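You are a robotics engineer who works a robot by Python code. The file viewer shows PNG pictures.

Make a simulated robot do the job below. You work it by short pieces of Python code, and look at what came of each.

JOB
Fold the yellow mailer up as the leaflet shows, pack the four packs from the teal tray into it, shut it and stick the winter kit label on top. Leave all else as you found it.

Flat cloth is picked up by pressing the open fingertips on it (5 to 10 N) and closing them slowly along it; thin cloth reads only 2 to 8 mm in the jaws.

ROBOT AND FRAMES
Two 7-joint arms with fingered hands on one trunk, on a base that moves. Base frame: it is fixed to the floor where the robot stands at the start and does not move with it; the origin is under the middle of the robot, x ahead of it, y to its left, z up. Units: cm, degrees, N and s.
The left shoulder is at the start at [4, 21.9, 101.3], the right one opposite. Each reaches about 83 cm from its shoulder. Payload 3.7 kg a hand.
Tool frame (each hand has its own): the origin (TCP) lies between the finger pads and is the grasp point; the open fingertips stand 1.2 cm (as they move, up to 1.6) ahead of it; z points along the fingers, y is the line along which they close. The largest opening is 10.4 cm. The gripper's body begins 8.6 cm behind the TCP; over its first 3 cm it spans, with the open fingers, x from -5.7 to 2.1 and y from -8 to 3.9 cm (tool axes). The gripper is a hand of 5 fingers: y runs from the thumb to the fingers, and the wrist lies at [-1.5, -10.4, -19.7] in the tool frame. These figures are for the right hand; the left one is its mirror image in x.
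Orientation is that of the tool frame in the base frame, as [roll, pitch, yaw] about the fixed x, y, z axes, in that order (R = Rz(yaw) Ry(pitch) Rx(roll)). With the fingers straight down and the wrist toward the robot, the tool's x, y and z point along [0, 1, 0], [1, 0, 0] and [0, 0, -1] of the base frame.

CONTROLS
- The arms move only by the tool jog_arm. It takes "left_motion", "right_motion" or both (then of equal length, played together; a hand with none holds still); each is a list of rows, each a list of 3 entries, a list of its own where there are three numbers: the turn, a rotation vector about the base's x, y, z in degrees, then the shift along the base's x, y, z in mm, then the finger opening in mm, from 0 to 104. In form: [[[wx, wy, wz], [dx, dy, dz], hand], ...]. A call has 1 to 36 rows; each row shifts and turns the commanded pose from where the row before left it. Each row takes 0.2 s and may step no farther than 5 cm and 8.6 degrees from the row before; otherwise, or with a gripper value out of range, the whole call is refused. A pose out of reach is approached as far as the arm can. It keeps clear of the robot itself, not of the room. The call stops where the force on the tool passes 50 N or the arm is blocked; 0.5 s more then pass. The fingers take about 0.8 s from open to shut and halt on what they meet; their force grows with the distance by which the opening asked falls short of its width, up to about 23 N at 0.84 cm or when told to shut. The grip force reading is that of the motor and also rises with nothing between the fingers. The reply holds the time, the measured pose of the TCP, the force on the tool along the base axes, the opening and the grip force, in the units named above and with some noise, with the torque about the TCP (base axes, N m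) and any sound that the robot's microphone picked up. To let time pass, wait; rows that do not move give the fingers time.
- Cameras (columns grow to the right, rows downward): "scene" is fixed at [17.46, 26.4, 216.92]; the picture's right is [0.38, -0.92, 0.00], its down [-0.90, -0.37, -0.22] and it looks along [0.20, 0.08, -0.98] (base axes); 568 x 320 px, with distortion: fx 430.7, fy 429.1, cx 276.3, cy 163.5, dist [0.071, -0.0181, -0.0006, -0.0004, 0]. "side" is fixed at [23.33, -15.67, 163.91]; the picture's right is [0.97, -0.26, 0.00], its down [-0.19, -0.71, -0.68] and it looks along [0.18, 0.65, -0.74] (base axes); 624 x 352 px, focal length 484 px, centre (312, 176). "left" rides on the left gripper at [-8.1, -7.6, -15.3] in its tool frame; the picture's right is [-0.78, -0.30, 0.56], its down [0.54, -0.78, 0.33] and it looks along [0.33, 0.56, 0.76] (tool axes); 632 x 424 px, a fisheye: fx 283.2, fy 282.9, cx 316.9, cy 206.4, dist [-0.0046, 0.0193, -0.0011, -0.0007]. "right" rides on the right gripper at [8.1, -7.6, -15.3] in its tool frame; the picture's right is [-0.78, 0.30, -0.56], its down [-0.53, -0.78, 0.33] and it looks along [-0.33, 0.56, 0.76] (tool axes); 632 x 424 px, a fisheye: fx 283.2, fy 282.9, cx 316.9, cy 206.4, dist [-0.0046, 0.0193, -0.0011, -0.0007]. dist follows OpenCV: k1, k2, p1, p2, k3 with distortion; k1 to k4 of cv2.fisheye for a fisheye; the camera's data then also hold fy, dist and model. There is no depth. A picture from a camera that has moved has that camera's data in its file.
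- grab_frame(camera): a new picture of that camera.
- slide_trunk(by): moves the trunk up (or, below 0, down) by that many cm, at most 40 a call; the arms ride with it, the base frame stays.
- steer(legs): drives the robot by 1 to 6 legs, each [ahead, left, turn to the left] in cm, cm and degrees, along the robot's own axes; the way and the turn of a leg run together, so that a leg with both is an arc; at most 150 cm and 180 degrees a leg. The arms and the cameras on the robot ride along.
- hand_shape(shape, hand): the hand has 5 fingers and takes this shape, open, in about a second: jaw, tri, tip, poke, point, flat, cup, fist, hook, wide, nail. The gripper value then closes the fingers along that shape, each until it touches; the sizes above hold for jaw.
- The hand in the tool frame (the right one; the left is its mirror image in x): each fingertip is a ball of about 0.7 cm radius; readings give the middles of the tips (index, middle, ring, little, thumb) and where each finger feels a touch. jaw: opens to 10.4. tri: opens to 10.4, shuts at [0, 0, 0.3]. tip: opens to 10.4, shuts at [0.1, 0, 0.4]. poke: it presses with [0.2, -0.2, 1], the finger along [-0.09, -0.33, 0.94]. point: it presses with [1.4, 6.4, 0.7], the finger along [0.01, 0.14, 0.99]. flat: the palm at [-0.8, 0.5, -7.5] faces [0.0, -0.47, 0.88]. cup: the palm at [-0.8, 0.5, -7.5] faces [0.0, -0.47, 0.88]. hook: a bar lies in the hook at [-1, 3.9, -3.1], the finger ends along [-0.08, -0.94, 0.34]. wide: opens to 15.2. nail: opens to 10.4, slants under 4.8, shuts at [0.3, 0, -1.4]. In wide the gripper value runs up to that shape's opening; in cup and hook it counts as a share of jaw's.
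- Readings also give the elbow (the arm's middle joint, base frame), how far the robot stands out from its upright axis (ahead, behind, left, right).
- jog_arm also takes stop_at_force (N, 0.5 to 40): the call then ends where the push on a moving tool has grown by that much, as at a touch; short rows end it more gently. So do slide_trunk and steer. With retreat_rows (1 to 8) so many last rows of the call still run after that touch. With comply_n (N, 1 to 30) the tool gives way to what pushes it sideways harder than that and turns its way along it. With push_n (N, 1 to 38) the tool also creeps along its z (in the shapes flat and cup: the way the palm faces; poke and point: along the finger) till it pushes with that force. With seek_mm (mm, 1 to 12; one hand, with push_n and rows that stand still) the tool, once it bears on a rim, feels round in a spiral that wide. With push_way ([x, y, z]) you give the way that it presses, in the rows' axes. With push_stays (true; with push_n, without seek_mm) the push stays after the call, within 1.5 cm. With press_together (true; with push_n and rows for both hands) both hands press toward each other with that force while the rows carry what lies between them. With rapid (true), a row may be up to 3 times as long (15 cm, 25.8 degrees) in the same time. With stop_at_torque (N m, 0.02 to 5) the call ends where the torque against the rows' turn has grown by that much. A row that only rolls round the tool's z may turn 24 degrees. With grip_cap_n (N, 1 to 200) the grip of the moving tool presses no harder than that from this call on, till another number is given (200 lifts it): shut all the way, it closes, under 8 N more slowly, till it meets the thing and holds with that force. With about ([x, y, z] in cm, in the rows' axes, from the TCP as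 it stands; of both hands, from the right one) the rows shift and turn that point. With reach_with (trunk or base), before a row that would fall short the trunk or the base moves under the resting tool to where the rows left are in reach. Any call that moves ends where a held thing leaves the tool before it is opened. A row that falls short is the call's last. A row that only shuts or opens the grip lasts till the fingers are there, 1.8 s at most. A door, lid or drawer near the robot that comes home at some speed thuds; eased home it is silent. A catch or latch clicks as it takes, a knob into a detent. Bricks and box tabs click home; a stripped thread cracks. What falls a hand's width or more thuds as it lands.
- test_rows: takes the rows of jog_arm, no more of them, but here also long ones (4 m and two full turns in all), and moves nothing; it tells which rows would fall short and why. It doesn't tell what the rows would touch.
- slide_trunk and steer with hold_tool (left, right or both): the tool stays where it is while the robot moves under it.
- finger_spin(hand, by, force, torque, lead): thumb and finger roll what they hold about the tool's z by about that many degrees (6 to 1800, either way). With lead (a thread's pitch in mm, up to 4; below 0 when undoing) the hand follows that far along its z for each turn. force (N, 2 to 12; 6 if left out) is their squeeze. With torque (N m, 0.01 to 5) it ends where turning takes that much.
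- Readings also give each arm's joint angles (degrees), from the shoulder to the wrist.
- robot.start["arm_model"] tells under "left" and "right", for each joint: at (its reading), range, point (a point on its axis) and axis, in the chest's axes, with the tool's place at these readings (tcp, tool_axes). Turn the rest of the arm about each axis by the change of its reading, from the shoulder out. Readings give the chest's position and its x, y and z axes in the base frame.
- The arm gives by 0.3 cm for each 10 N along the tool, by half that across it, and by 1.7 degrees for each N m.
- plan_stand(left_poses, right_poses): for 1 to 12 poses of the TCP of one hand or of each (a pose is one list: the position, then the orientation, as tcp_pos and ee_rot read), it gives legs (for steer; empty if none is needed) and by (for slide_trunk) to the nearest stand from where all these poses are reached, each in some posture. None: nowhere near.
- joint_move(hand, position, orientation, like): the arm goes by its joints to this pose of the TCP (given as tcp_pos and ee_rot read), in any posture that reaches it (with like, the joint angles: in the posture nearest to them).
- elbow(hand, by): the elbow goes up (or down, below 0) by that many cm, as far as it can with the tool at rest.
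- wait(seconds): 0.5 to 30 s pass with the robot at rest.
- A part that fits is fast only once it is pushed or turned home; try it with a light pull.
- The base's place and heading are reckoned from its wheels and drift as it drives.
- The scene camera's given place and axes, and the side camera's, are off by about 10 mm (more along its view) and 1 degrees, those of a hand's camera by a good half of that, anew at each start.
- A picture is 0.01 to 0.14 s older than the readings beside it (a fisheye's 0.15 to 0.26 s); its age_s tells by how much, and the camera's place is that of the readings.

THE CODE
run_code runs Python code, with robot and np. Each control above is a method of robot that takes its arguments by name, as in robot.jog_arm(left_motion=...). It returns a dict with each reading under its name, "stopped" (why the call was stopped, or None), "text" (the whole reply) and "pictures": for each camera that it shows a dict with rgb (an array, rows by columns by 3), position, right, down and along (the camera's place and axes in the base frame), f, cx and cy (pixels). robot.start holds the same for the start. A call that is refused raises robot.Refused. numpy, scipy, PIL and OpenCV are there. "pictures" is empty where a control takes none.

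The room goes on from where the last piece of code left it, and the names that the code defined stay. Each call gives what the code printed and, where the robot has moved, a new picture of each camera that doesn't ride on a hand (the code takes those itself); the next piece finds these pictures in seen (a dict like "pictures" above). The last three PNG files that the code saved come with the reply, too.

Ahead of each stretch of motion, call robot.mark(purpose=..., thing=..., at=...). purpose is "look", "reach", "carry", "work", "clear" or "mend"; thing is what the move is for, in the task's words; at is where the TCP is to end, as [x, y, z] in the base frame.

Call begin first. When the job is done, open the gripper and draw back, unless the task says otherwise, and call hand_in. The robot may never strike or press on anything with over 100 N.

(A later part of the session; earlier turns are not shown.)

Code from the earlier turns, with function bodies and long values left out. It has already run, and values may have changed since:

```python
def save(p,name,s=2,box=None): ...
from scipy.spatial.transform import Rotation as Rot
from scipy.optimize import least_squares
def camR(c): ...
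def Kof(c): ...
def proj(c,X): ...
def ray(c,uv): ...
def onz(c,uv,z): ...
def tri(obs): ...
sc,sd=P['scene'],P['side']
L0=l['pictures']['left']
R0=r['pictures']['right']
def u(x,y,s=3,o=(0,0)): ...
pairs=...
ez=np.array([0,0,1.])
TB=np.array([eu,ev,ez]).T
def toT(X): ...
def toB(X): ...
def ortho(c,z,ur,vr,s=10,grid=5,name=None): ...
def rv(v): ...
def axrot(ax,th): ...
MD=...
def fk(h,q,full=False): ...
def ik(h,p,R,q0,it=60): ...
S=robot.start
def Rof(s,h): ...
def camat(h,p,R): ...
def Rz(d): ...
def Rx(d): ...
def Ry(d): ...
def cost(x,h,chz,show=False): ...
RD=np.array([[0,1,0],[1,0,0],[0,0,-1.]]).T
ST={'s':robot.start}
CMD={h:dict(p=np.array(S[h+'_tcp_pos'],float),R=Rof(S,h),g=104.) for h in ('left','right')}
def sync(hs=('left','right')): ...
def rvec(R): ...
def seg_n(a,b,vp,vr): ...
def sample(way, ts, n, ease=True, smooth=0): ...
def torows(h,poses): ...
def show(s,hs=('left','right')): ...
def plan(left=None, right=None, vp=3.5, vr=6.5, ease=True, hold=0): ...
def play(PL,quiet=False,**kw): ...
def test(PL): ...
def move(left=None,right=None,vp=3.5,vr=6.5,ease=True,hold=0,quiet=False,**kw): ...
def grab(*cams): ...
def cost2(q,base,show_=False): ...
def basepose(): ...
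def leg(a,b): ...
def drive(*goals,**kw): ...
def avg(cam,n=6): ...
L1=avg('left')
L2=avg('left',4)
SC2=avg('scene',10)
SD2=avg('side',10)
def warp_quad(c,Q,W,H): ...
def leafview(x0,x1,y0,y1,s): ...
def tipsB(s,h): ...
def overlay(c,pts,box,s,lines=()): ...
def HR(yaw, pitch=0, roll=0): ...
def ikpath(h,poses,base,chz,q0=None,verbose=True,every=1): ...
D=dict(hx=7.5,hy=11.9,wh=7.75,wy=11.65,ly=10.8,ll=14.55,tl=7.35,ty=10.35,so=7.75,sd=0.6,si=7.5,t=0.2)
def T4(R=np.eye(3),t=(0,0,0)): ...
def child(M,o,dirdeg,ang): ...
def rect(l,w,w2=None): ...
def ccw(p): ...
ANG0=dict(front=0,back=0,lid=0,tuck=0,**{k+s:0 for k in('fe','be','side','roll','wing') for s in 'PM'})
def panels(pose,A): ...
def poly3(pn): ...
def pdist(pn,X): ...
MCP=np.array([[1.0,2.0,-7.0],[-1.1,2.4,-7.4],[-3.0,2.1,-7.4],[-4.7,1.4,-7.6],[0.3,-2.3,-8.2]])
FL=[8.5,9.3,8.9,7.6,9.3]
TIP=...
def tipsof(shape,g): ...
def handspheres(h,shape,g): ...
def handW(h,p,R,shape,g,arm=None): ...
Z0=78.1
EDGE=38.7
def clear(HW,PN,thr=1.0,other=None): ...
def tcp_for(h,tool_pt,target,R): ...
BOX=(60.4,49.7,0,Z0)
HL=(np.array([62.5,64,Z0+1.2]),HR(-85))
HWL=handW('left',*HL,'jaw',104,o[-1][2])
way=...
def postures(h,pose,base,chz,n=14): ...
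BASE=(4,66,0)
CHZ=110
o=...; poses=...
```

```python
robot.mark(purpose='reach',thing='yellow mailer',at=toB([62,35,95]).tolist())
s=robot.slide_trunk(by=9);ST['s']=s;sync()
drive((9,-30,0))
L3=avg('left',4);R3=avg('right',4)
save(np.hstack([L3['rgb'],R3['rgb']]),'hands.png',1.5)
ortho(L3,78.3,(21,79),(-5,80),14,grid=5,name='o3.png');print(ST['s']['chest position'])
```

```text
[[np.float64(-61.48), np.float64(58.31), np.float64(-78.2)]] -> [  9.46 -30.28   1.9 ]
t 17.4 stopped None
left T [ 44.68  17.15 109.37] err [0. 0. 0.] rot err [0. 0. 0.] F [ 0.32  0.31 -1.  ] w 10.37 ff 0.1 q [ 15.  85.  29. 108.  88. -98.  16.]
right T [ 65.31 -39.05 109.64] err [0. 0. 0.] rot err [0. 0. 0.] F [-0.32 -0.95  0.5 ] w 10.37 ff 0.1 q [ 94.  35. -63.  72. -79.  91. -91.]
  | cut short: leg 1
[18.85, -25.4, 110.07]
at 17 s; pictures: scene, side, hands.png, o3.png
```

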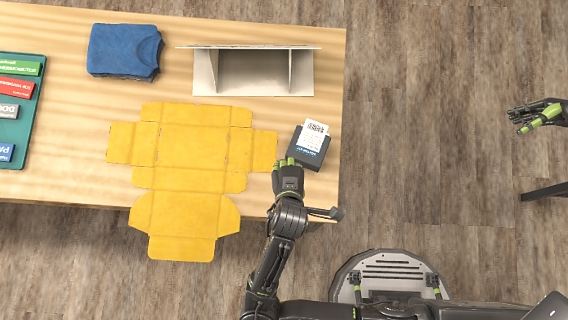

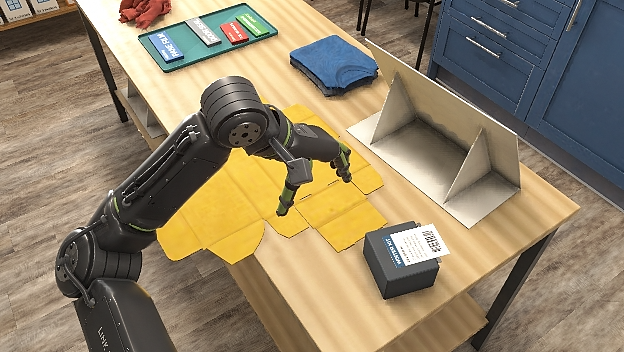

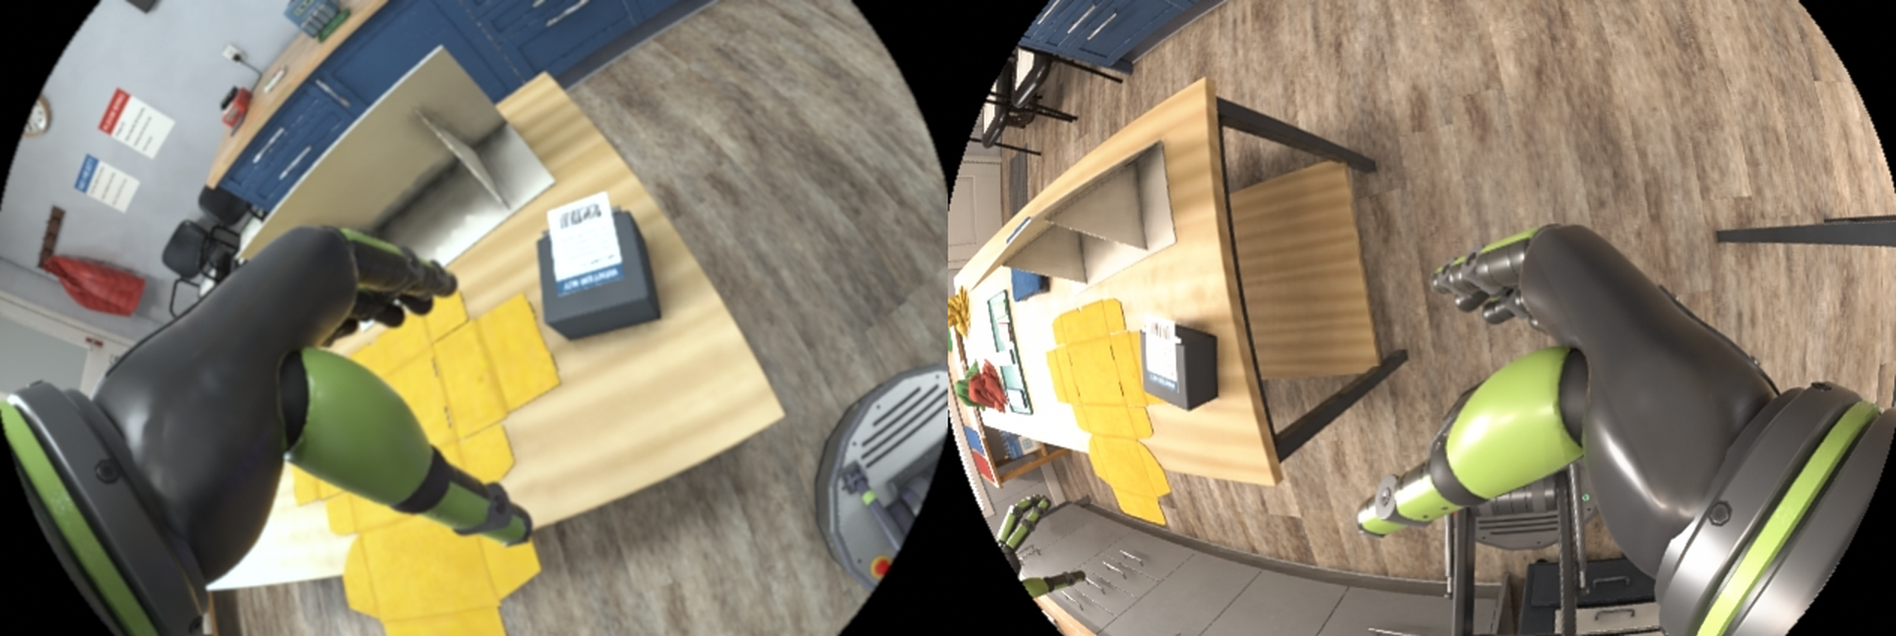

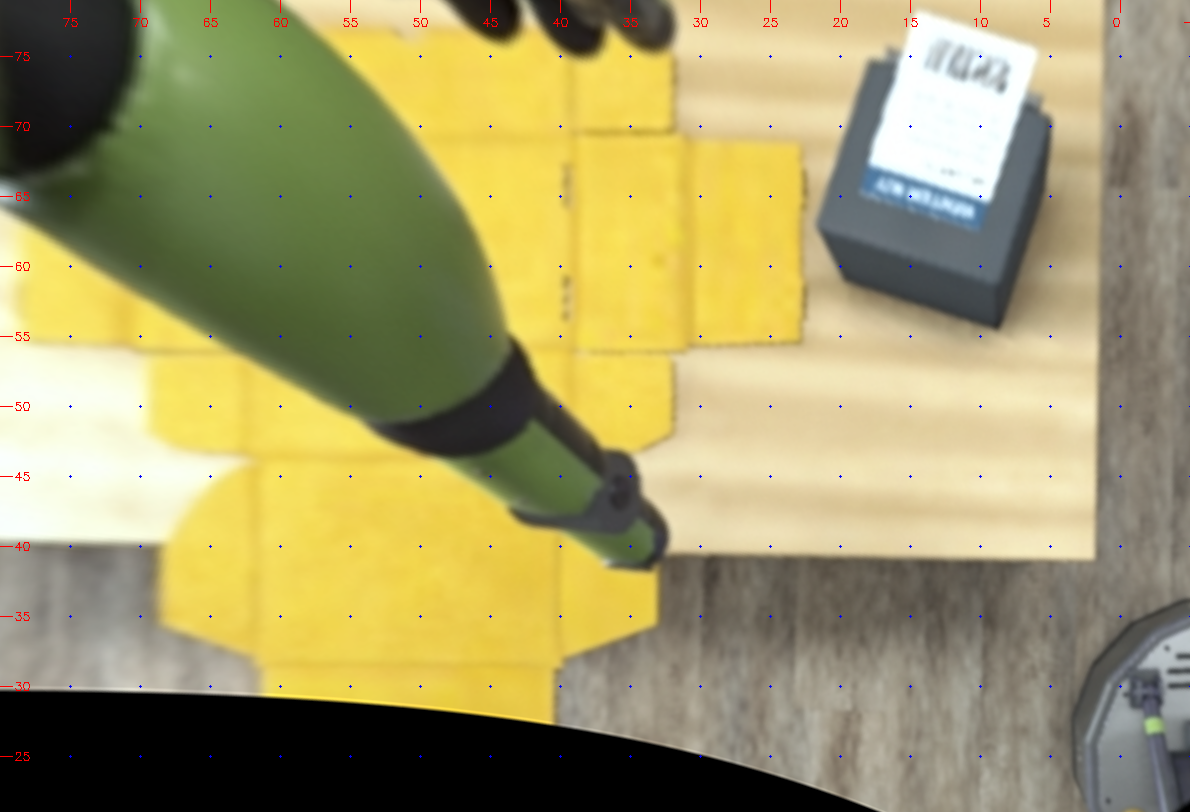

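```python
cab=toT(onz(R3,[u(1200-948,540,1.5),u(1350-948,570,1.5),u(1500-948,582,1.5),u(1540-948,562,1.5)],0));print(cab)
if cab[:,0].max()<-42:
    drive((5,67,0.3))
    L4=avg('left',6);R4=avg('right',6);SC4=avg('scene');SD4=avg('side')
    save(np.hstack([L4['rgb'],R4['rgb']]),'hands.png',1.5)
```

```text
[[-48.68 143.71   0.  ]
 [-48.88  48.09   0.  ]
 [-50.47 -16.71   0.  ]
 [-40.21 -32.75   0.  ]]
at 17 s; pictures: none, as the robot has not moved
```

```python
drive((6,67,0.3))
L4=avg('left',6);R4=avg('right',6);SC4=avg('scene');SD4=avg('side');S4=ST['s']
save(np.hstack([L4['rgb'],R4['rgb']]),'hands.png',1.5)
```

```text
[[np.float64(-1.59), np.float64(97.33), np.float64(-1.6)]] -> [ 4.75 66.43  0.7 ]
t 23.0 stopped None
left T [ 40.93 112.89 109.27] err [0. 0. 0.] rot err [0. 0. 0.] F [0.83 0.56 0.1 ] w 10.37 ff 0.0 q [ 15.  85.  29. 108.  88. -98.  16.]
right T [ 60.44  56.47 109.69] err [0. 0. 0.] rot err [0. 0. 0.] F [ 0.57 -0.51  0.7 ] w 10.37 ff 0.1 q [ 94.  35. -63.  72. -79.  91. -91.]
at 23 s; pictures: scene, side, hands.png
```

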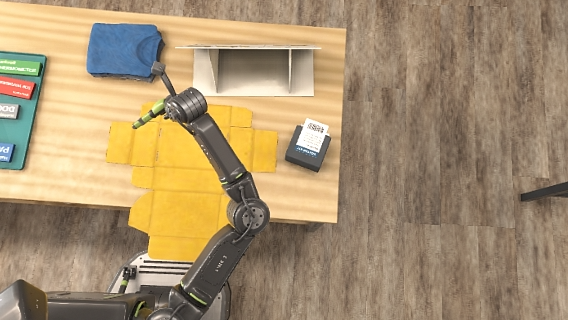

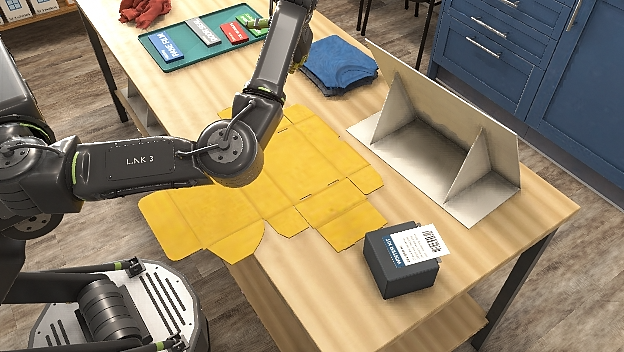

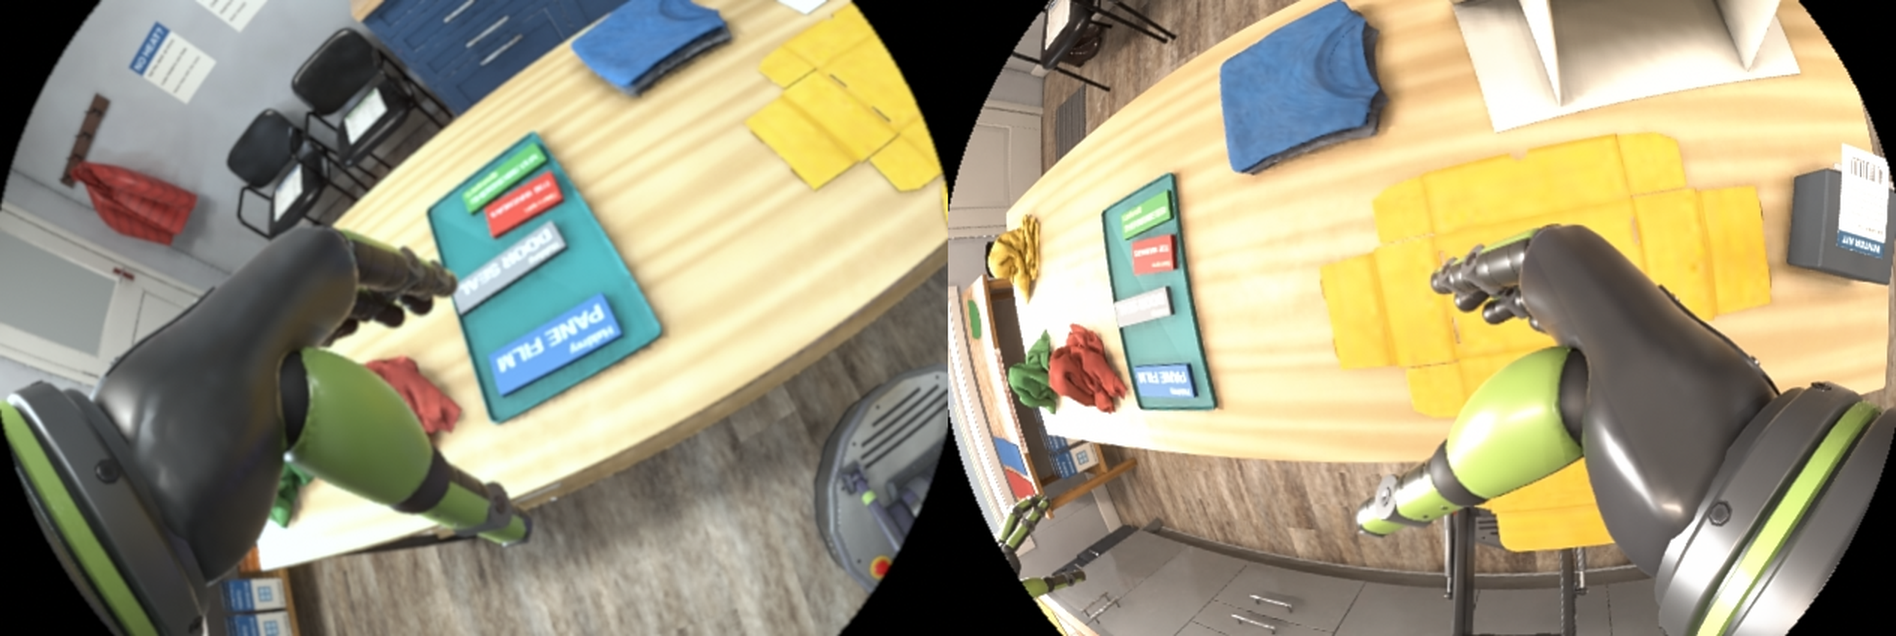

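```python
from scipy.ndimage import map_coordinates,gaussian_filter
def adj(c,x,stand=None):
    # x: small rotation (deg, camera axes) and shift (cm, camera axes); stand: (dx,dy,yaw) about the blank
    c=dict(c);R=camR(c);p=c['position']+R.T@x[3:6];R=(R.T@rv(np.radians(x[:3]))).T
    if stand is not None:
        o=toB([60,50,0]);Q=Rz(stand[2]);p=Q@(p-o)+o+toB([stand[0],stand[1],0]);R=R@Q.T
    c['position']=p;c['right'],c['down'],c['along']=R;return c
def yel(c):
    a_=c['rgb'].astype(float);m=(a_[...,0]+a_[...,1])/2+8;return (m-8-a_[...,2])/m
# outline segments (half, Y>0) from parameters
DP0=dict(fx=15.25,ey=18.65,iy=27.75,ix=7.15,wy=17.65,tx=37.15,ty=10.35,ex=14.9)
def outline(d):
    seg=[((d['fx'],2),(d['fx'],11),(1,0)),((8.5,d['ey']),(13,d['ey']),(0,1)),((-8.5,d['ey']),(-13,d['ey']),(0,1)),((-2,d['iy']),(2,d['iy']),(0,1)),
     ((d['ix'],21),(d['ix']-.1,27),(1,0)),((-d['ix'],21),(-d['ix']+.1,27),(-1,0)),((-22.7,d['wy']),(-26.3,d['wy']),(0,1)),((-d['tx'],0.5),(-d['tx'],8),(-1,0)),((-31,d['ty']),(-35,d['ty']),(0,1)),
     ((d['ex']+.1,12.5),(d['ex']-.1,16),(1,0)),((-d['ex']-.1,13.5),(-d['ex']+.05,16),(-1,0))]
    Pn=[]
    for a_,b_,n in seg:
        for f in np.linspace(0,1,6):
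            for sg in(1,-1): Pn.append([a_[0]+(b_[0]-a_[0])*f,sg*(a_[1]+(b_[1]-a_[1])*f),n[0],sg*n[1]])
    return np.array(Pn)
views=[('sc',SC2,None),('sd',SD2,None),('sd',sd,None),('L',L0,0),('R',R0,0),('L',L1,1),('L',L2,2),('L',L3,3),('R',R3,3),('L',L4,None),('R',R4,None)]
names=['sc','sd','L','R'];dk=list(DP0)
def unpack(x):
    return {n:x[6*i:6*i+6] for i,n in enumerate(names)},x[24:36].reshape(4,3),x[36:40],dict(zip(dk,x[40:48])),x[48:]
def vcam(v,cm,st):
    return adj(v[1],cm[v[0]],st[0] if v[0] in('sc','sd') else (None if v[2] is None else st[v[2]]))
def world(o,bp): Q=Rz(bp[2]);return toB(np.c_[o[:,:2],np.zeros(len(o))]@Q.T+[bp[0],bp[1],bp[3]]),toB(np.c_[o[:,2:],np.zeros(len(o))]@Q.T)
def findedges(x,rng):
    cm,st,bp,d,_=unpack(x);X,Nn=world(outline(d),bp);obs=[]
    for v in views:
        c=vcam(v,cm,st);Y=yel(c);p=proj(c,X);tn=proj(c,X+np.cross(Nn,ez)*.2)-p;n=np.c_[tn[:,1],-tn[:,0]];n/=np.linalg.norm(n,axis=1)[:,None];n*=np.sign(((proj(c,X+Nn*.2)-p)*n).sum(1))[:,None]
        ts=np.arange(-rng-3,rng+3.01,.25);ok=[];q=[]
        for i in range(len(X)):
            S_=p[i]+ts[:,None]*n[i]
            if S_.min()<2 or S_[:,0].max()>Y.shape[1]-3 or S_[:,1].max()>Y.shape[0]-3: continue
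            y=map_coordinates(Y,S_[:,::-1].T,order=1);br=map_coordinates(c['rgb'][...,0].astype(float),S_[:,::-1].T,order=1)
            g=y[:-12]-y[12:];j=g[6:-6].argmax()+12
            if g[j-6]<.15 or y[j-10]<.52 or br[j-10]<200 or br[min(j+10,len(br)-1)]<60: continue
            mid=(y[j-10]+y[j+10])/2;k=j-8+np.argmax(y[j-8:j+9]<mid);t=ts[k-1]+.25*(y[k-1]-mid)/max(y[k-1]-y[k],1e-3)
            ok.append(i);q.append(p[i]+t*n[i])
        obs.append((np.array(ok,int),np.array(q).reshape(-1,2),n[ok]))
    return obs
PTS={k:[(('sc' if c is sc else 'sd' if c is sd else 'L' if c is L0 else 'R',c,None if (c is sc or c is sd) else 0),uv) for c,uv in v] for k,v in pairs.items() if k[:4] not in('flap','lid ')}
PTS['table far right']+=[(('L',L1,1),u(517,110,1.5)),(('L',L3,3),u(547,71,1.5)),(('R',R3,3),u(1204-948,78,1.5))]
PTS['table near right']+=[(('L',L2,2),u(789,754,2)),(('L',L3,3),u(783,417,1.5))]
PTS['stand base nr']+=[(('L',L1,1),u(528,275,1.5)),(('L',L2,2),u(1146,240,2)),(('L',L3,3),u(553,183,1.5)),(('R',R4,None),u(1800-948,72,1.5))]
PTS['stand base nl']+=[(('L',L2,2),u(784,71,2)),(('R',R4,None),u(1496-948,131,1.5))]
PTS['stand top r']+=[(('L',L1,1),u(343,106,1.5)),(('L',L3,3),u(442,45,1.5))]
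PTS['label far r']+=[(('L',L1,1),u(598,320,1.5)),(('L',L2,2),u(1116,359,2)),(('L',L3,3),u(606,192,1.5))]
PTS['label far l']+=[(('L',L1,1),u(514,342,1.5)),(('L',L2,2),u(1044,256,2)),(('L',L3,3),u(547,209,1.5))]
PTS['tray nr']+=[(('L',L4,None),u(662,334,1.5)),(('R',R4,None),u(1217-948,408,1.5))]
PTS['tray fr']+=[(('L',L4,None),u(534,131,1.5)),(('R',R4,None),u(1173-948,173,1.5))]
pk=list(PTS)
tipobs=[('L',L0,tipsB(S,'left')[[0,1,2,4]],np.array([u(1047,212,3.5,(0,130)),u(988,257,3.5,(0,130)),u(920,288,3.5,(0,130)),u(1205,775,3.5,(0,130))])),('sd',sd,tipsB(S,'left')[[0,4]],np.array([u(1108,970,8,(185,35)),u(612,1048,8,(185,35))]))]
def resid(x,obs):
    cm,st,bp,d,ex=unpack(x);X,_=world(outline(d),bp);r_=[]
    for v,(i,q,n) in zip(views,obs):
        if len(i): r_.append(((proj(vcam(v,cm,st),X[i])-q)*n).sum(1)/0.6)
    for j,k in enumerate(pk):
        for v,uv in PTS[k]: r_.append((proj(vcam(v,cm,st),ex[3*j:3*j+3])[0]-uv)/(1.5 if k[:4]=='tray' else .6))
    r_.append([(ex[2]-bp[3]+.2)/.1,(ex[5]-bp[3]+.2)/.1])
    for nme,c,Xt,uv in tipobs: r_.append((proj(adj(c,cm[nme]),Xt)-uv).ravel()/(4 if nme=='L' else 1.2))
    for n in names: r_.append(cm[n]/(np.array([.6,.6,.6,.7,.7,1.2]) if n in('sc','sd') else np.array([.35,.35,.35,.35,.35,.5])))
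    r_.append((np.array(list(d.values()))-list(DP0.values()))/.4)
    return np.concatenate(r_)
ortho(R4,78.3,(21,79),(19,80),14,grid=2,name='o3.png')
```

```text
at 23 s; pictures: o3.png
```

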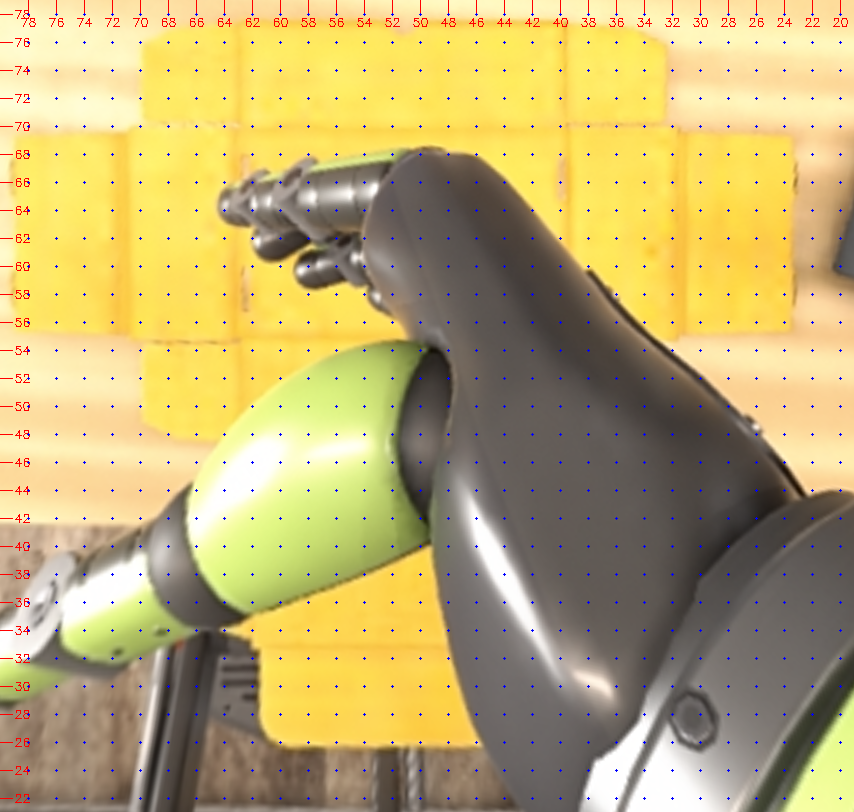

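```python
x=np.zeros(48+3*len(pk));x[36:40]=[62.3,51.2,0,78.3];x[40:48]=list(DP0.values())
x[24:36]=np.array([[2,1.6,0],[1,1.6,0],[-1.6,1.3,-1.2],[.8,.5,-.5]]).ravel()
for j,k in enumerate(pk): x[48+3*j:51+3*j]=tri(pairs[k])[0]+toB([2,1.6,0])
cm,st,bp,d,ex=unpack(x)
for it,rng in enumerate((8,6,3,2)):
    obs=findedges(x,rng);r_=least_squares(resid,x,args=(obs,),loss='soft_l1',max_nfev=15);x=r_.x
    print([len(o[0]) for o in obs],np.sqrt(np.mean(r_.fun**2)),np.median(np.abs(r_.fun)))
cm,st,bp,d,ex=unpack(x);XBA=x.copy()
print(cm);print(st);print(bp,d)
for j,k in enumerate(pk): print(k,toT(ex[3*j:3*j+3]))
cov=np.linalg.inv(r_.jac.T@r_.jac);print(np.sqrt(np.diag(cov))[:48])
```

```text
[123, 103, 98, 65, 12, 22, 104, 71, 81, 41, 91] 1.006748825795898 0.3817437884180401
[122, 103, 96, 71, 11, 29, 107, 72, 97, 46, 91] 0.7120429655439117 0.34332784934182925
[120, 101, 94, 69, 12, 30, 105, 72, 97, 46, 89] 0.6700207785982837 0.33622950113976835
[120, 100, 93, 70, 12, 31, 103, 72, 99, 47, 89] 0.6554437997588676 0.3318903635175404
{'sc': array([ 0.24, -0.32, -0.98,  0.2 , -0.18, -1.08]), 'sd': array([-0.12,  0.03, -0.13,  0.77, -0.46, -1.06]), 'L': array([-0.33, -0.46, -0.27,  0.47,  0.08,  0.91]), 'R': array([-0.7 , -0.12,  0.11,  0.35, -0.34,  0.2 ])}
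[[ 0.57  0.47 -0.87]
 [ 0.03  1.16 -0.46]
 [-1.5   0.3   0.68]
 [-0.03 -0.61 -0.18]]
[61.92 51.08  0.08 76.95] {'fx': np.float64(15.611516978406158), 'ey': np.float64(19.13684157747612), 'iy': np.float64(28.3347188068756), 'ix': np.float64(7.413789190165987), 'wy': np.float64(18.2662701409202), 'tx': np.float64(37.94945880668002), 'ty': np.float64(10.787493989476166), 'ex': np.float64(15.189442780195611)}
table far right [109.06   0.61  76.7 ]
table near right [39.43  1.52 76.63]
stand base nr [82.77 11.13 77.16]
stand base nl [80.42 53.08 76.93]
stand top r [ 86.79  11.3  103.5 ]
stand top l [ 84.4   53.33 103.21]
label far r [69.86  6.2  84.28]
label far l [72.21 13.45 84.35]
tray nr [ 50.31 105.35  77.36]
tray fr [ 90.98 104.71  77.68]
[0.2  0.19 0.2  0.49 0.51 0.37 0.09 0.16 0.15 0.3  0.2  0.26 0.11 0.08 0.14 0.13 0.1  0.23 0.1  0.05 0.18 0.15 0.25 0.17 0.26 0.2  0.1  0.35 0.26
 0.1  0.45 0.16 0.09 0.32 0.24 0.08 0.26 0.14 0.19 0.2  0.05 0.06 0.08 0.02 0.06 0.11 0.06 0.04]
at 23 s; pictures: none, as the robot has not moved
```

```python
CM=dict(cm);ST0=st[0].copy()
def cal(c,name):
    return adj(c,CM[{'scene':'sc','side':'sd','left':'L','right':'R'}[name]],ST0 if name in('scene','side') else None)
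def look(name,n=4): return cal(avg(name,n),name)
def chest():
    s=ST['s'];p=toT(s['chest position']);ax=toT(np.array(s['chest axes'])[0]);return (p[0],p[1],np.degrees(np.arctan2(ax[1],ax[0]))),p[2]
BASE,CHZ=chest();print(BASE,CHZ)
Z0=77.4;EDGE=40.1;BOX=(61.9,51.1,0,Z0)
HRp=(np.array([63.3,36.6,Z0+1.2]),HR(85))
pre=(HRp[0]+[-2,-1,13],HR(80))
for o in postures('right',pre,BASE,CHZ): print(o[0].round(),o[2][3].round())
qn=ikpath('right',[pre]*4,BASE,CHZ,[70,15,-60,60,90,-60,-50],False)[-1][0];print(qn)
q0=np.array(ST['s']['right_joint angles'])
for f in np.linspace(0,1,9):
    p,R=fk('right',q0+(qn-q0)*f);p=Rz(BASE[2])@p+[BASE[0],BASE[1],CHZ];X,r_,N=handW('right',p,Rz(BASE[2])@R,'jaw',104);print(p.round(),X.min(0).round(),X.max(0).round())
ikpath('right',[HRp]*2,BASE,CHZ,qn)
```

```text
(np.float64(4.834109091337537), np.float64(66.47830164266418), np.float64(0.9103052775395881)) 110.08
[ 71.  43. -45.  58.  96. -95. -67.] [ 33.  24. 103.]
[ 72.  44. -47.  58. -83.  94. 112.] [ 33.  24. 104.]
[109.  -1. 126.  58.  83.  95.  52.] [ 40.  44. 119.]
[ 70.73  43.05 -45.01  57.75  95.68 -95.17 -67.46]
[ 60.  56. 110.] [ 56.  41. 104.] [ 65.  58. 129.]
[ 62.  61. 119.] [ 58.  40. 112.] [ 67.  62. 131.]
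[ 67.  58. 129.] [ 59.  37. 121.] [ 71.  62. 133.]
[ 74.  48. 134.] [ 60.  31. 122.] [ 78.  54. 137.]
[ 80.  36. 130.] [ 60.  28. 115.] [ 84.  44. 132.]
[ 83.  28. 118.] [ 61.  24. 108.] [ 87.  36. 121.]
[ 80.  27. 104.] [ 60.  22. 102.] [ 85.  34. 116.]
[72. 31. 94.] [55. 25. 93.] [ 77.  37. 114.]
[61. 36. 92.] [51. 25. 91.] [ 67.  41. 111.]
0 [ 66.  34. -51.  38.  95. -87. -88.] err 0.0 0.0 elbow [ 35.  28. 100.]
1 [ 66.  34. -53.  38.  97. -86. -88.] err 0.0 0.0 elbow [ 35.  28. 100.]
at 23 s; pictures: none, as the robot has not moved
```

```python
LEAF={'leaf':(T4(np.array([[-.5,0,.866],[0,1,0],[.866,0,.5]])@np.eye(3),(100.5,32.3,77.2)),rect(30.5,21.5))}
for pre in [(np.array([46,36,99.]),HR(60)),(np.array([42,37,100.]),HR(50)),(np.array([50,37,102.]),HR(65))]:
    qn=ikpath('right',[pre]*4,BASE,CHZ,[70,35,-50,90,80,-90,-30],False)[-1][0];print(pre[0],qn.round())
    ds=[]
    for f in np.linspace(0,1,11):
        p,R=fk('right',q0+(qn-q0)*f);p=Rz(BASE[2])@p+[BASE[0],BASE[1],CHZ];X,r_,N=handW('right',p,Rz(BASE[2])@R,'jaw',104);ds.append((pdist(LEAF['leaf'],X)-r_).min())
        w=np.array(pre[0])-[60.4,56.5,109.7];t=np.clip((p-[60.4,56.5,109.7])@w/(w@w),0,1);dev=np.linalg.norm(p-[60.4,56.5,109.7]-t*w);print(' ',p.round(),round(ds[-1]),round(dev),end=';')
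    print()
```

```text
[46. 36. 99.] [ 46.  67. -17. 109. 101. -91. -24.]
  [ 60.  56. 110.] 20 0;  [ 60.  60. 117.] 23 8;  [ 60.  59. 126.] 27 16;  [ 62.  54. 133.] 27 23;  [ 66.  45. 135.] 25 28;  [ 69.  38. 133.] 24 31;  [ 71.  32. 126.] 25 31;  [ 70.  30. 117.] 18 26;  [ 66.  32. 108.] 17 19;  [ 57.  34. 102.] 22 10;  [46. 36. 99.] 32 0;
[ 42.  37. 100.] [ 33.  70.  -1. 122.  99. -90.  -8.]
  [ 60.  56. 110.] 20 0;  [ 59.  60. 117.] 23 8;  [ 59.  59. 126.] 28 16;  [ 61.  53. 133.] 27 23;  [ 63.  45. 135.] 25 28;  [ 66.  37. 133.] 26 31;  [ 68.  33. 127.] 28 30;  [ 66.  31. 119.] 23 25;  [ 62.  33. 110.] 21 18;  [ 53.  36. 104.] 26 9;  [ 42.  37. 100.] 36 0;
[ 50.  37. 102.] [ 64.  61. -31.  97. 102. -95. -29.]
  [ 60.  56. 110.] 20 0;  [ 60.  61. 118.] 23 9;  [ 61.  60. 127.] 27 18;  [ 63.  55. 135.] 29 25;  [ 67.  47. 138.] 26 31;  [ 71.  39. 136.] 24 33;  [ 74.  33. 129.] 25 32;  [ 73.  32. 120.] 18 27;  [ 69.  33. 111.] 15 20;  [ 61.  36. 105.] 19 10;  [ 50.  37. 102.] 28 0;
at 23 s; pictures: none, as the robot has not moved
```

```python
def BP(p,R,g=None): return (toB(p),TB@R,g)
def eul(R): return Rot.from_matrix(R).as_euler('xyz',degrees=True).tolist()
pre=(np.array([46,36,99.]),HR(60));qn=ikpath('right',[pre]*4,BASE,CHZ,[70,35,-50,90,80,-90,-30],False)[-1][0]
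robot.mark(purpose='reach',thing='yellow mailer (hold its floor down)',at=toB(HRp[0]).tolist())
try:
    s=robot.joint_move(hand='right',position=toB(pre[0]).tolist(),orientation=eul(TB@pre[1]),like=qn.tolist());ST['s']=s
    CMD['right'].update(p=toB(pre[0]),R=TB@pre[1]);show(s);print(chest())
except robot.Refused as e: print('refused',e)
```

```text
t 28.5 stopped None
left T [ 40.81 113.   109.35] err [-0.12  0.11  0.08] rot err [-0.1 -0.  -0. ] F [ 0.03 -0.22  0.5 ] w 10.37 ff 0.0 q [ 15.  85.  29. 108.  88. -98.  16.]
right T [46.04 36.01 98.99] err [ 0.04  0.01 -0.01] rot err [-0.1 -0.4 -0.2] F [ 0.48  0.15 -0.1 ] w 10.39 ff 0.0 q [ 46.  68. -17. 109. 101. -90. -24.]
((np.float64(4.722791346629539), np.float64(66.40014564664901), np.float64(0.9103052775395881)), np.float64(109.95))
at 28 s; pictures: scene, side
```

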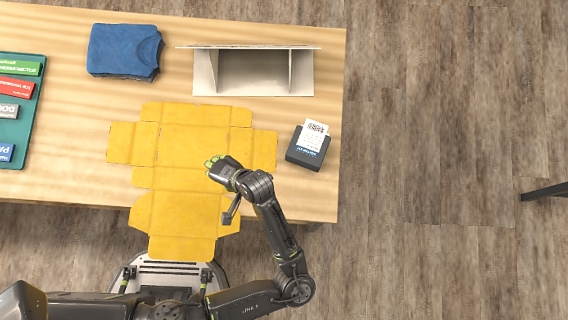

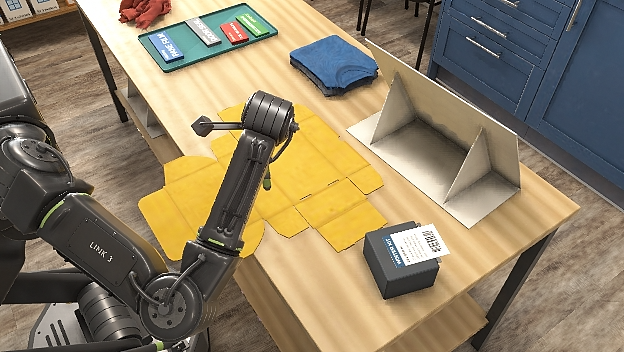

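```python
robot.mark(purpose='reach',thing='yellow mailer (under its lid)',at=toB([28,62,77]).tolist())
def shape(h,sh):
    s=robot.hand_shape(shape=sh,hand=h);ST['s']=s;print(s[h+'_fingertips'],s[h+'_gripper_width']);return s
shape('left','flat')
Lf=look('left');Rf=look('right');save(np.hstack([Lf['rgb'],Rf['rgb']]),'hands.png',1.5)
ortho(Rf,Z0,(21,79),(19,82),14,grid=2,name='o3.png')
```

```text
[[-1.11, 9.28, -1.95], [1.1, 10.42, -1.68], [3.23, 9.35, -2.05], [5.32, 7.1, -3.08], [-4.94, 5.1, -4.49]] 0.01
at 29 s; pictures: scene, side, hands.png, o3.png
```

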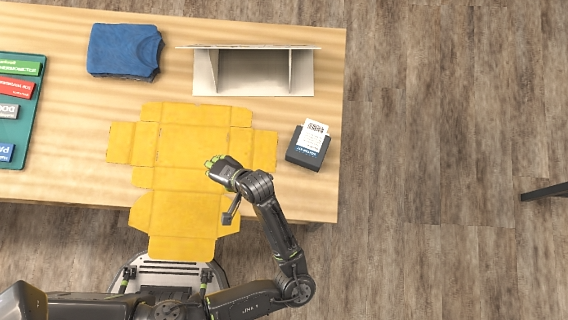

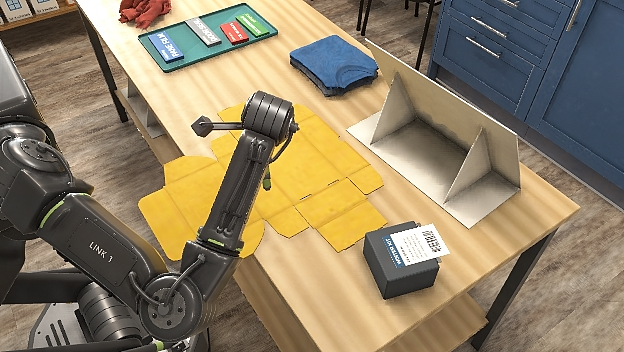

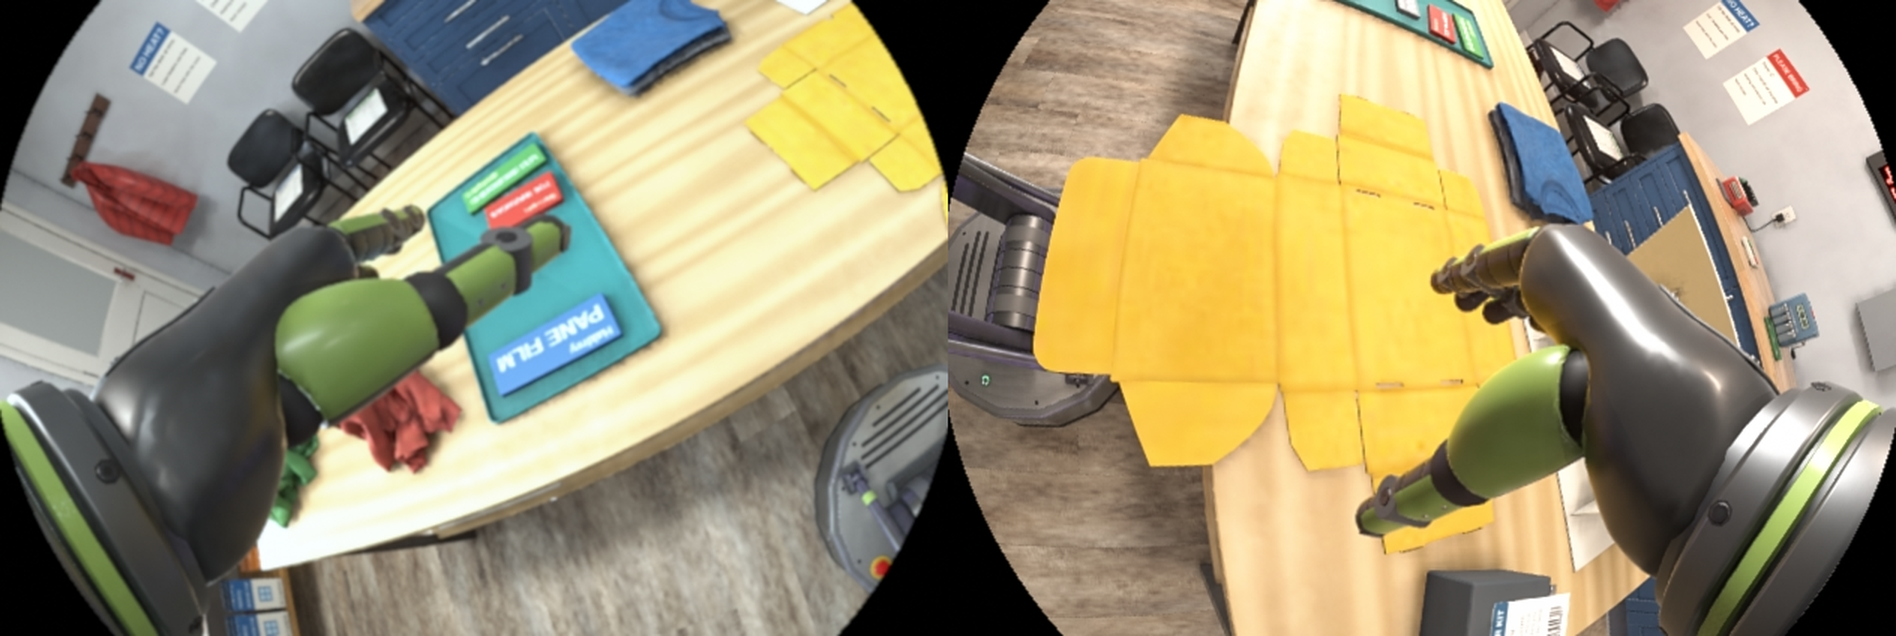

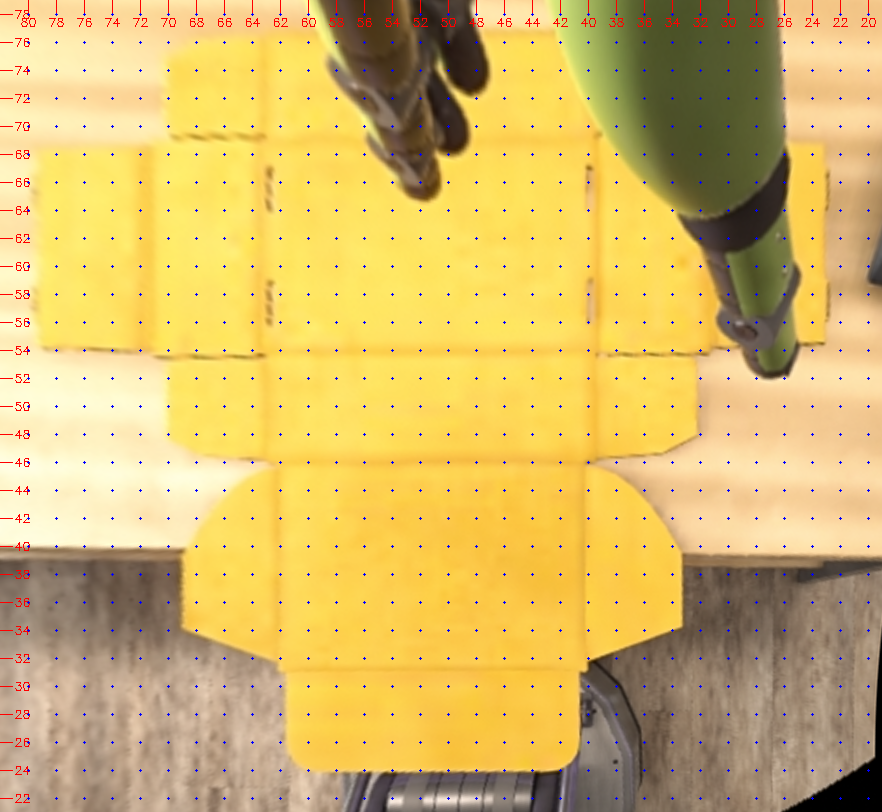

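```python
TIP['flat']=np.array(ST['s']['left_fingertips'])*[-1,1,1]
BOX=(61.6,51.2,0,Z0);EDGE=39.6
D.update(hx=7.55,hy=12.0,wh=7.85,wy=11.75,ly=10.9,ll=14.65,tl=7.4,ty=10.45,so=7.85,si=7.6)
def tipw(h,sh,i,t,R,g=104): return (tcp_for(h,tipsof(sh,g)[i],t,R),R)
def maxang(HW,key,A,box,lo=0,hi=140,keys=None):
    # smallest fold angle of `key` at which the listed panels clear the hand, searched from above
    X,r,N=HW;last=None
    for ang in np.arange(hi,lo-1,-1.):
        PN=panels(box,{**A,key:ang});ds={k:pdist(PN[k],X)-r for k in keys};k=min(ds,key=lambda k:ds[k].min())
        if ds[k].min()<0: return ang+1,N[ds[k].argmin()]+'~'+k
    return lo,'-'
HRp=(np.array([63.0,36.5,Z0+1.3]),HR(87,-1))
wayL=[([27,74,73.8],-60,27),([33,57,73.8],-58,27),([34.5,56,80],-52,22),([40.5,54.5,82.5],-44,14),([46.5,53,83],-35,7),([52.9,52,83.2],-28,2),([55.4,52,83.4],-25,0)]
PLs=[tipw('left','flat',1,t,HR(y,b)) for t,y,b in wayL]
HWR=handW('right',*HRp,'jaw',104)
for (p,R) in PLs:
    HW=handW('left',p,R,'flat',104);ang,who=maxang(HW,'back',{},BOX,keys=['back','lid','tuck','wingP','wingM','beP'])
    print(p.round(1),ang,who,clear(HW,{},1.5),clear(HWR,{k:v for k,v in panels(BOX,dict(back=ang)).items() if k in('back','lid','wingM','beM')},2))
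up=(np.array([24,92,92.]),HR(-35,14))
PL=plan(left=[BP(*up)]+[BP(*w) for w in PLs],right=[BP(HRp[0]+[0,0,4],HRp[1])]+[BP(*HRp)]*len(PLs));print(len(PL['left']));print(test(PL))
```

```text
[21.8 80.8 67.6] 0 - [] ['middle3~TABLE 0.1']
[27.6 63.6 67.6] 0 - [] ['middle3~TABLE 0.1']
[28.1 62.4 74.5] 15.0 little1~wingP [] ['middle3~TABLE 0.1']
[32.8 60.4 78.3] 31.0 little1~lid [] ['middle3~TABLE 0.1']
[37.6 57.9 80.1] 46.0 little1~lid [] ['middle3~TABLE 0.1']
[43.2 55.9 81.2] 88.0 ring3~back [] ['middle3~TABLE 0.1']
[45.5 55.4 81.7] 111.0 middle3~back [] ['wrist~wingM 1.5', 'middle3~TABLE 0.1']
32
left hand would fall short: row 7, 8, 9, 10, 11, 12, 13, 14, 15, 16, 17, 18, 19, 20, 21, 22, 23, 24 (row 7: joint 4 at its end (1 is at the shoulder); short by 3.0 cm and 3.0 degrees; another posture of the arm reaches the last pose; with reach_with the robot looks for a place from which the rows are in reach)
left fingertips at the last pose, as now bent (base frame): [[34.1, 65.1, 83.9], [35.5, 67.2, 83.6], [34.7, 69.4, 84.0], [32.6, 71.7, 85.0], [29.5, 61.8, 86.3]]
right fingertips at the last pose, as now bent (base frame): [[45.6, 60.3, 78.3], [47.2, 60.9, 78.2], [48.9, 61.4, 78.6], [50.3, 61.6, 80.5], [49.4, 49.2, 78.6]]
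at 29 s; pictures: scene, side
```

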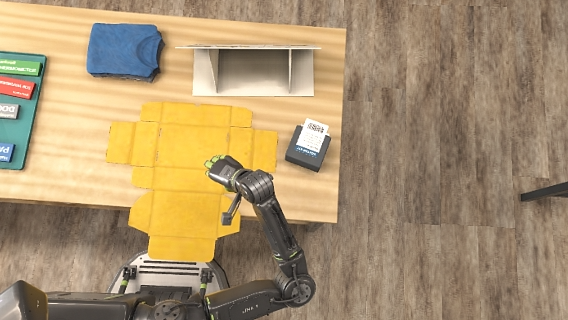

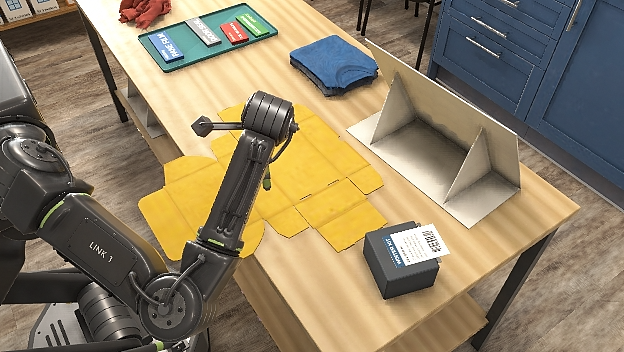

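```python
WR=np.array([-1.5,-10.4,-19.7])
Rv=HR(-32,14);up=(tcp_for('left',WR,[21,111,101],Rv),Rv);print(up[0])
PL=plan(left=[BP(*up)]+[BP(*w) for w in PLs],right=[BP(HRp[0]+[0,0,4],HRp[1])]+[BP(*HRp)]*len(PLs));print(len(PL['left']));print(test(PL))
o=ikpath('left',[(toT(p),TB.T@R) for p,R,g in PL['left']],BASE,CHZ,ST['s']['left_joint angles'],every=2)
```

```text
[ 32.8  101.85  84.4 ]
31
left hand would fall short: row 25 (row 25: the arm would meet the robot's body; short by 3.3 cm and 5.0 degrees; another posture of the arm reaches the last pose; with reach_with the robot looks for a place from which the rows are in reach)
left fingertips at the last pose, as now bent (base frame): [[34.1, 65.1, 83.9], [35.5, 67.2, 83.6], [34.7, 69.4, 84.0], [32.6, 71.7, 85.0], [29.5, 61.8, 86.3]]
right fingertips at the last pose, as now bent (base frame): [[45.6, 60.4, 78.3], [47.2, 60.9, 78.2], [48.8, 61.4, 78.6], [50.3, 61.6, 80.5], [49.4, 49.3, 78.6]]
0 [  2.  82.  42. 111.  87. -97.  15.] err 0.0 0.0 elbow [  9. 120. 107.]
2 [-12.  69.  54. 122.  86. -94.   9.] err 0.0 0.0 elbow [  7. 118. 101.]
4 [-36.  61.  64. 130.  88. -79.  -1.] err 0.0 0.0 elbow [  0. 117.  98.]
6 [-47.  51.  60. 134.  89. -66. -16.] err 0.0 0.0 elbow [ -5. 114.  97.]
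8 [-47.  41.  50. 134.  89. -61. -34.] err 0.0 0.0 elbow [ -8. 110.  94.]
10 [-48.  32.  40. 137.  88. -60. -47.] err 0.0 0.0 elbow [-10. 106.  92.]
12 [-49.  23.  31. 136.  86. -61. -61.] err 0.0 0.0 elbow [-12. 101.  90.]
14 [-49.  15.  22. 132.  85. -63. -76.] err 0.0 0.0 elbow [-14.  97.  89.]
16 [-49.   9.  14. 126.  83. -64. -90.] err 0.0 0.0 elbow [-14.  93.  88.]
18 [-45.  23.  -8. 127.  73. -40. -76.] err 0.0 0.0 elbow [-11. 100.  88.]
20 [-37.  16. -20. 126.  53. -39. -62.] err 0.0 0.0 elbow [-9. 96. 85.]
22 [-35.   5. -25. 128.  34. -46. -51.] err 0.0 0.0 elbow [-8. 90. 83.]
24 [-23.   6. -39. 137.   4. -62. -16.] err 0.0 0.0 elbow [-2. 90. 80.]
26 [ 38.  18. -79. 131.   7. -85.  51.] err 0.0 0.0 elbow [27. 96. 86.]
28 [ 72.  10. -95. 117.  30. -81.  79.] err 0.0 0.0 elbow [ 38.  93. 100.]
30 [ 74.   7. -92. 106.  38. -81.  76.] err 0.0 0.0 elbow [ 39.  90. 102.]
at 29 s; pictures: scene, side
```

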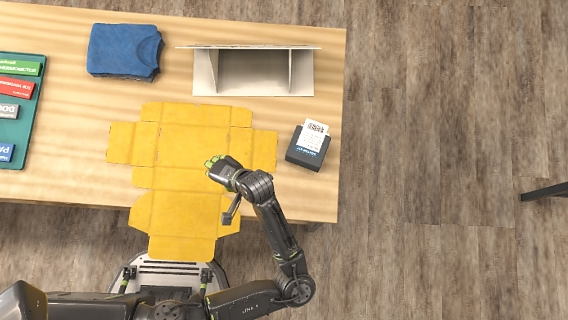

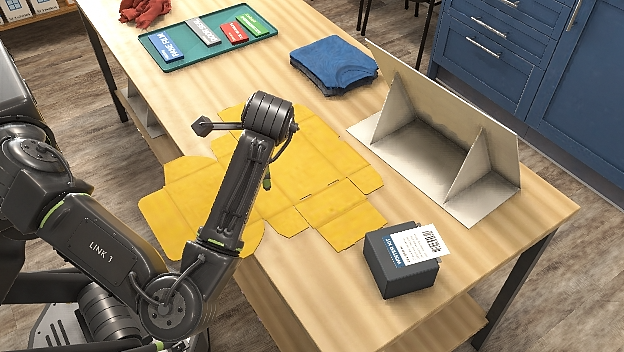

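```python
wayL=[([29,74,73.8],-62,27),([34.3,57,73.8],-62,27),([35.5,56.5,80.3],-60,22),([42,55,82.8],-54,14),([47.5,53.5,83.2],-42,7),([52.7,52.5,83.2],-32,2),([55.3,52.5,83.4],-28,0)]
PLs=[tipw('left','flat',1,t,HR(y,b)) for t,y,b in wayL]
for (p,R) in PLs:
    HW=handW('left',p,R,'flat',104);ang,who=maxang(HW,'back',{},BOX,keys=['back','lid','tuck','wingP','wingM','beP'])
    print(p.round(1),ang,who,clear(HW,{},1.5))
PL=plan(left=[BP(*up)]+[BP(*w) for w in PLs],right=[BP(HRp[0]+[0,0,4],HRp[1])]+[BP(*HRp)]*len(PLs));print(len(PL['left']));print(test(PL))
```

```text
[24.  81.  67.6] 0 - []
[29.3 64.  67.6] 0 - []
[30.  63.8 74.8] 18.0 little1~wingP []
[35.4 62.2 78.6] 37.0 little1~wingP []
[39.2 59.5 80.3] 53.0 little2~lid []
[43.3 57.1 81.2] 87.0 ring3~back []
[45.6 56.4 81.7] 110.0 middle3~back []
31
every row is in reach
left fingertips at the last pose, as now bent (base frame): [[33.8, 65.6, 83.9], [35.2, 67.6, 83.6], [34.6, 69.9, 84.0], [32.6, 72.3, 85.0], [29.0, 62.6, 86.3]]
right fingertips at the last pose, as now bent (base frame): [[45.6, 60.3, 78.3], [47.2, 60.9, 78.2], [48.9, 61.4, 78.6], [50.4, 61.6, 80.5], [49.4, 49.2, 78.6]]
at 29 s; pictures: scene, side
```

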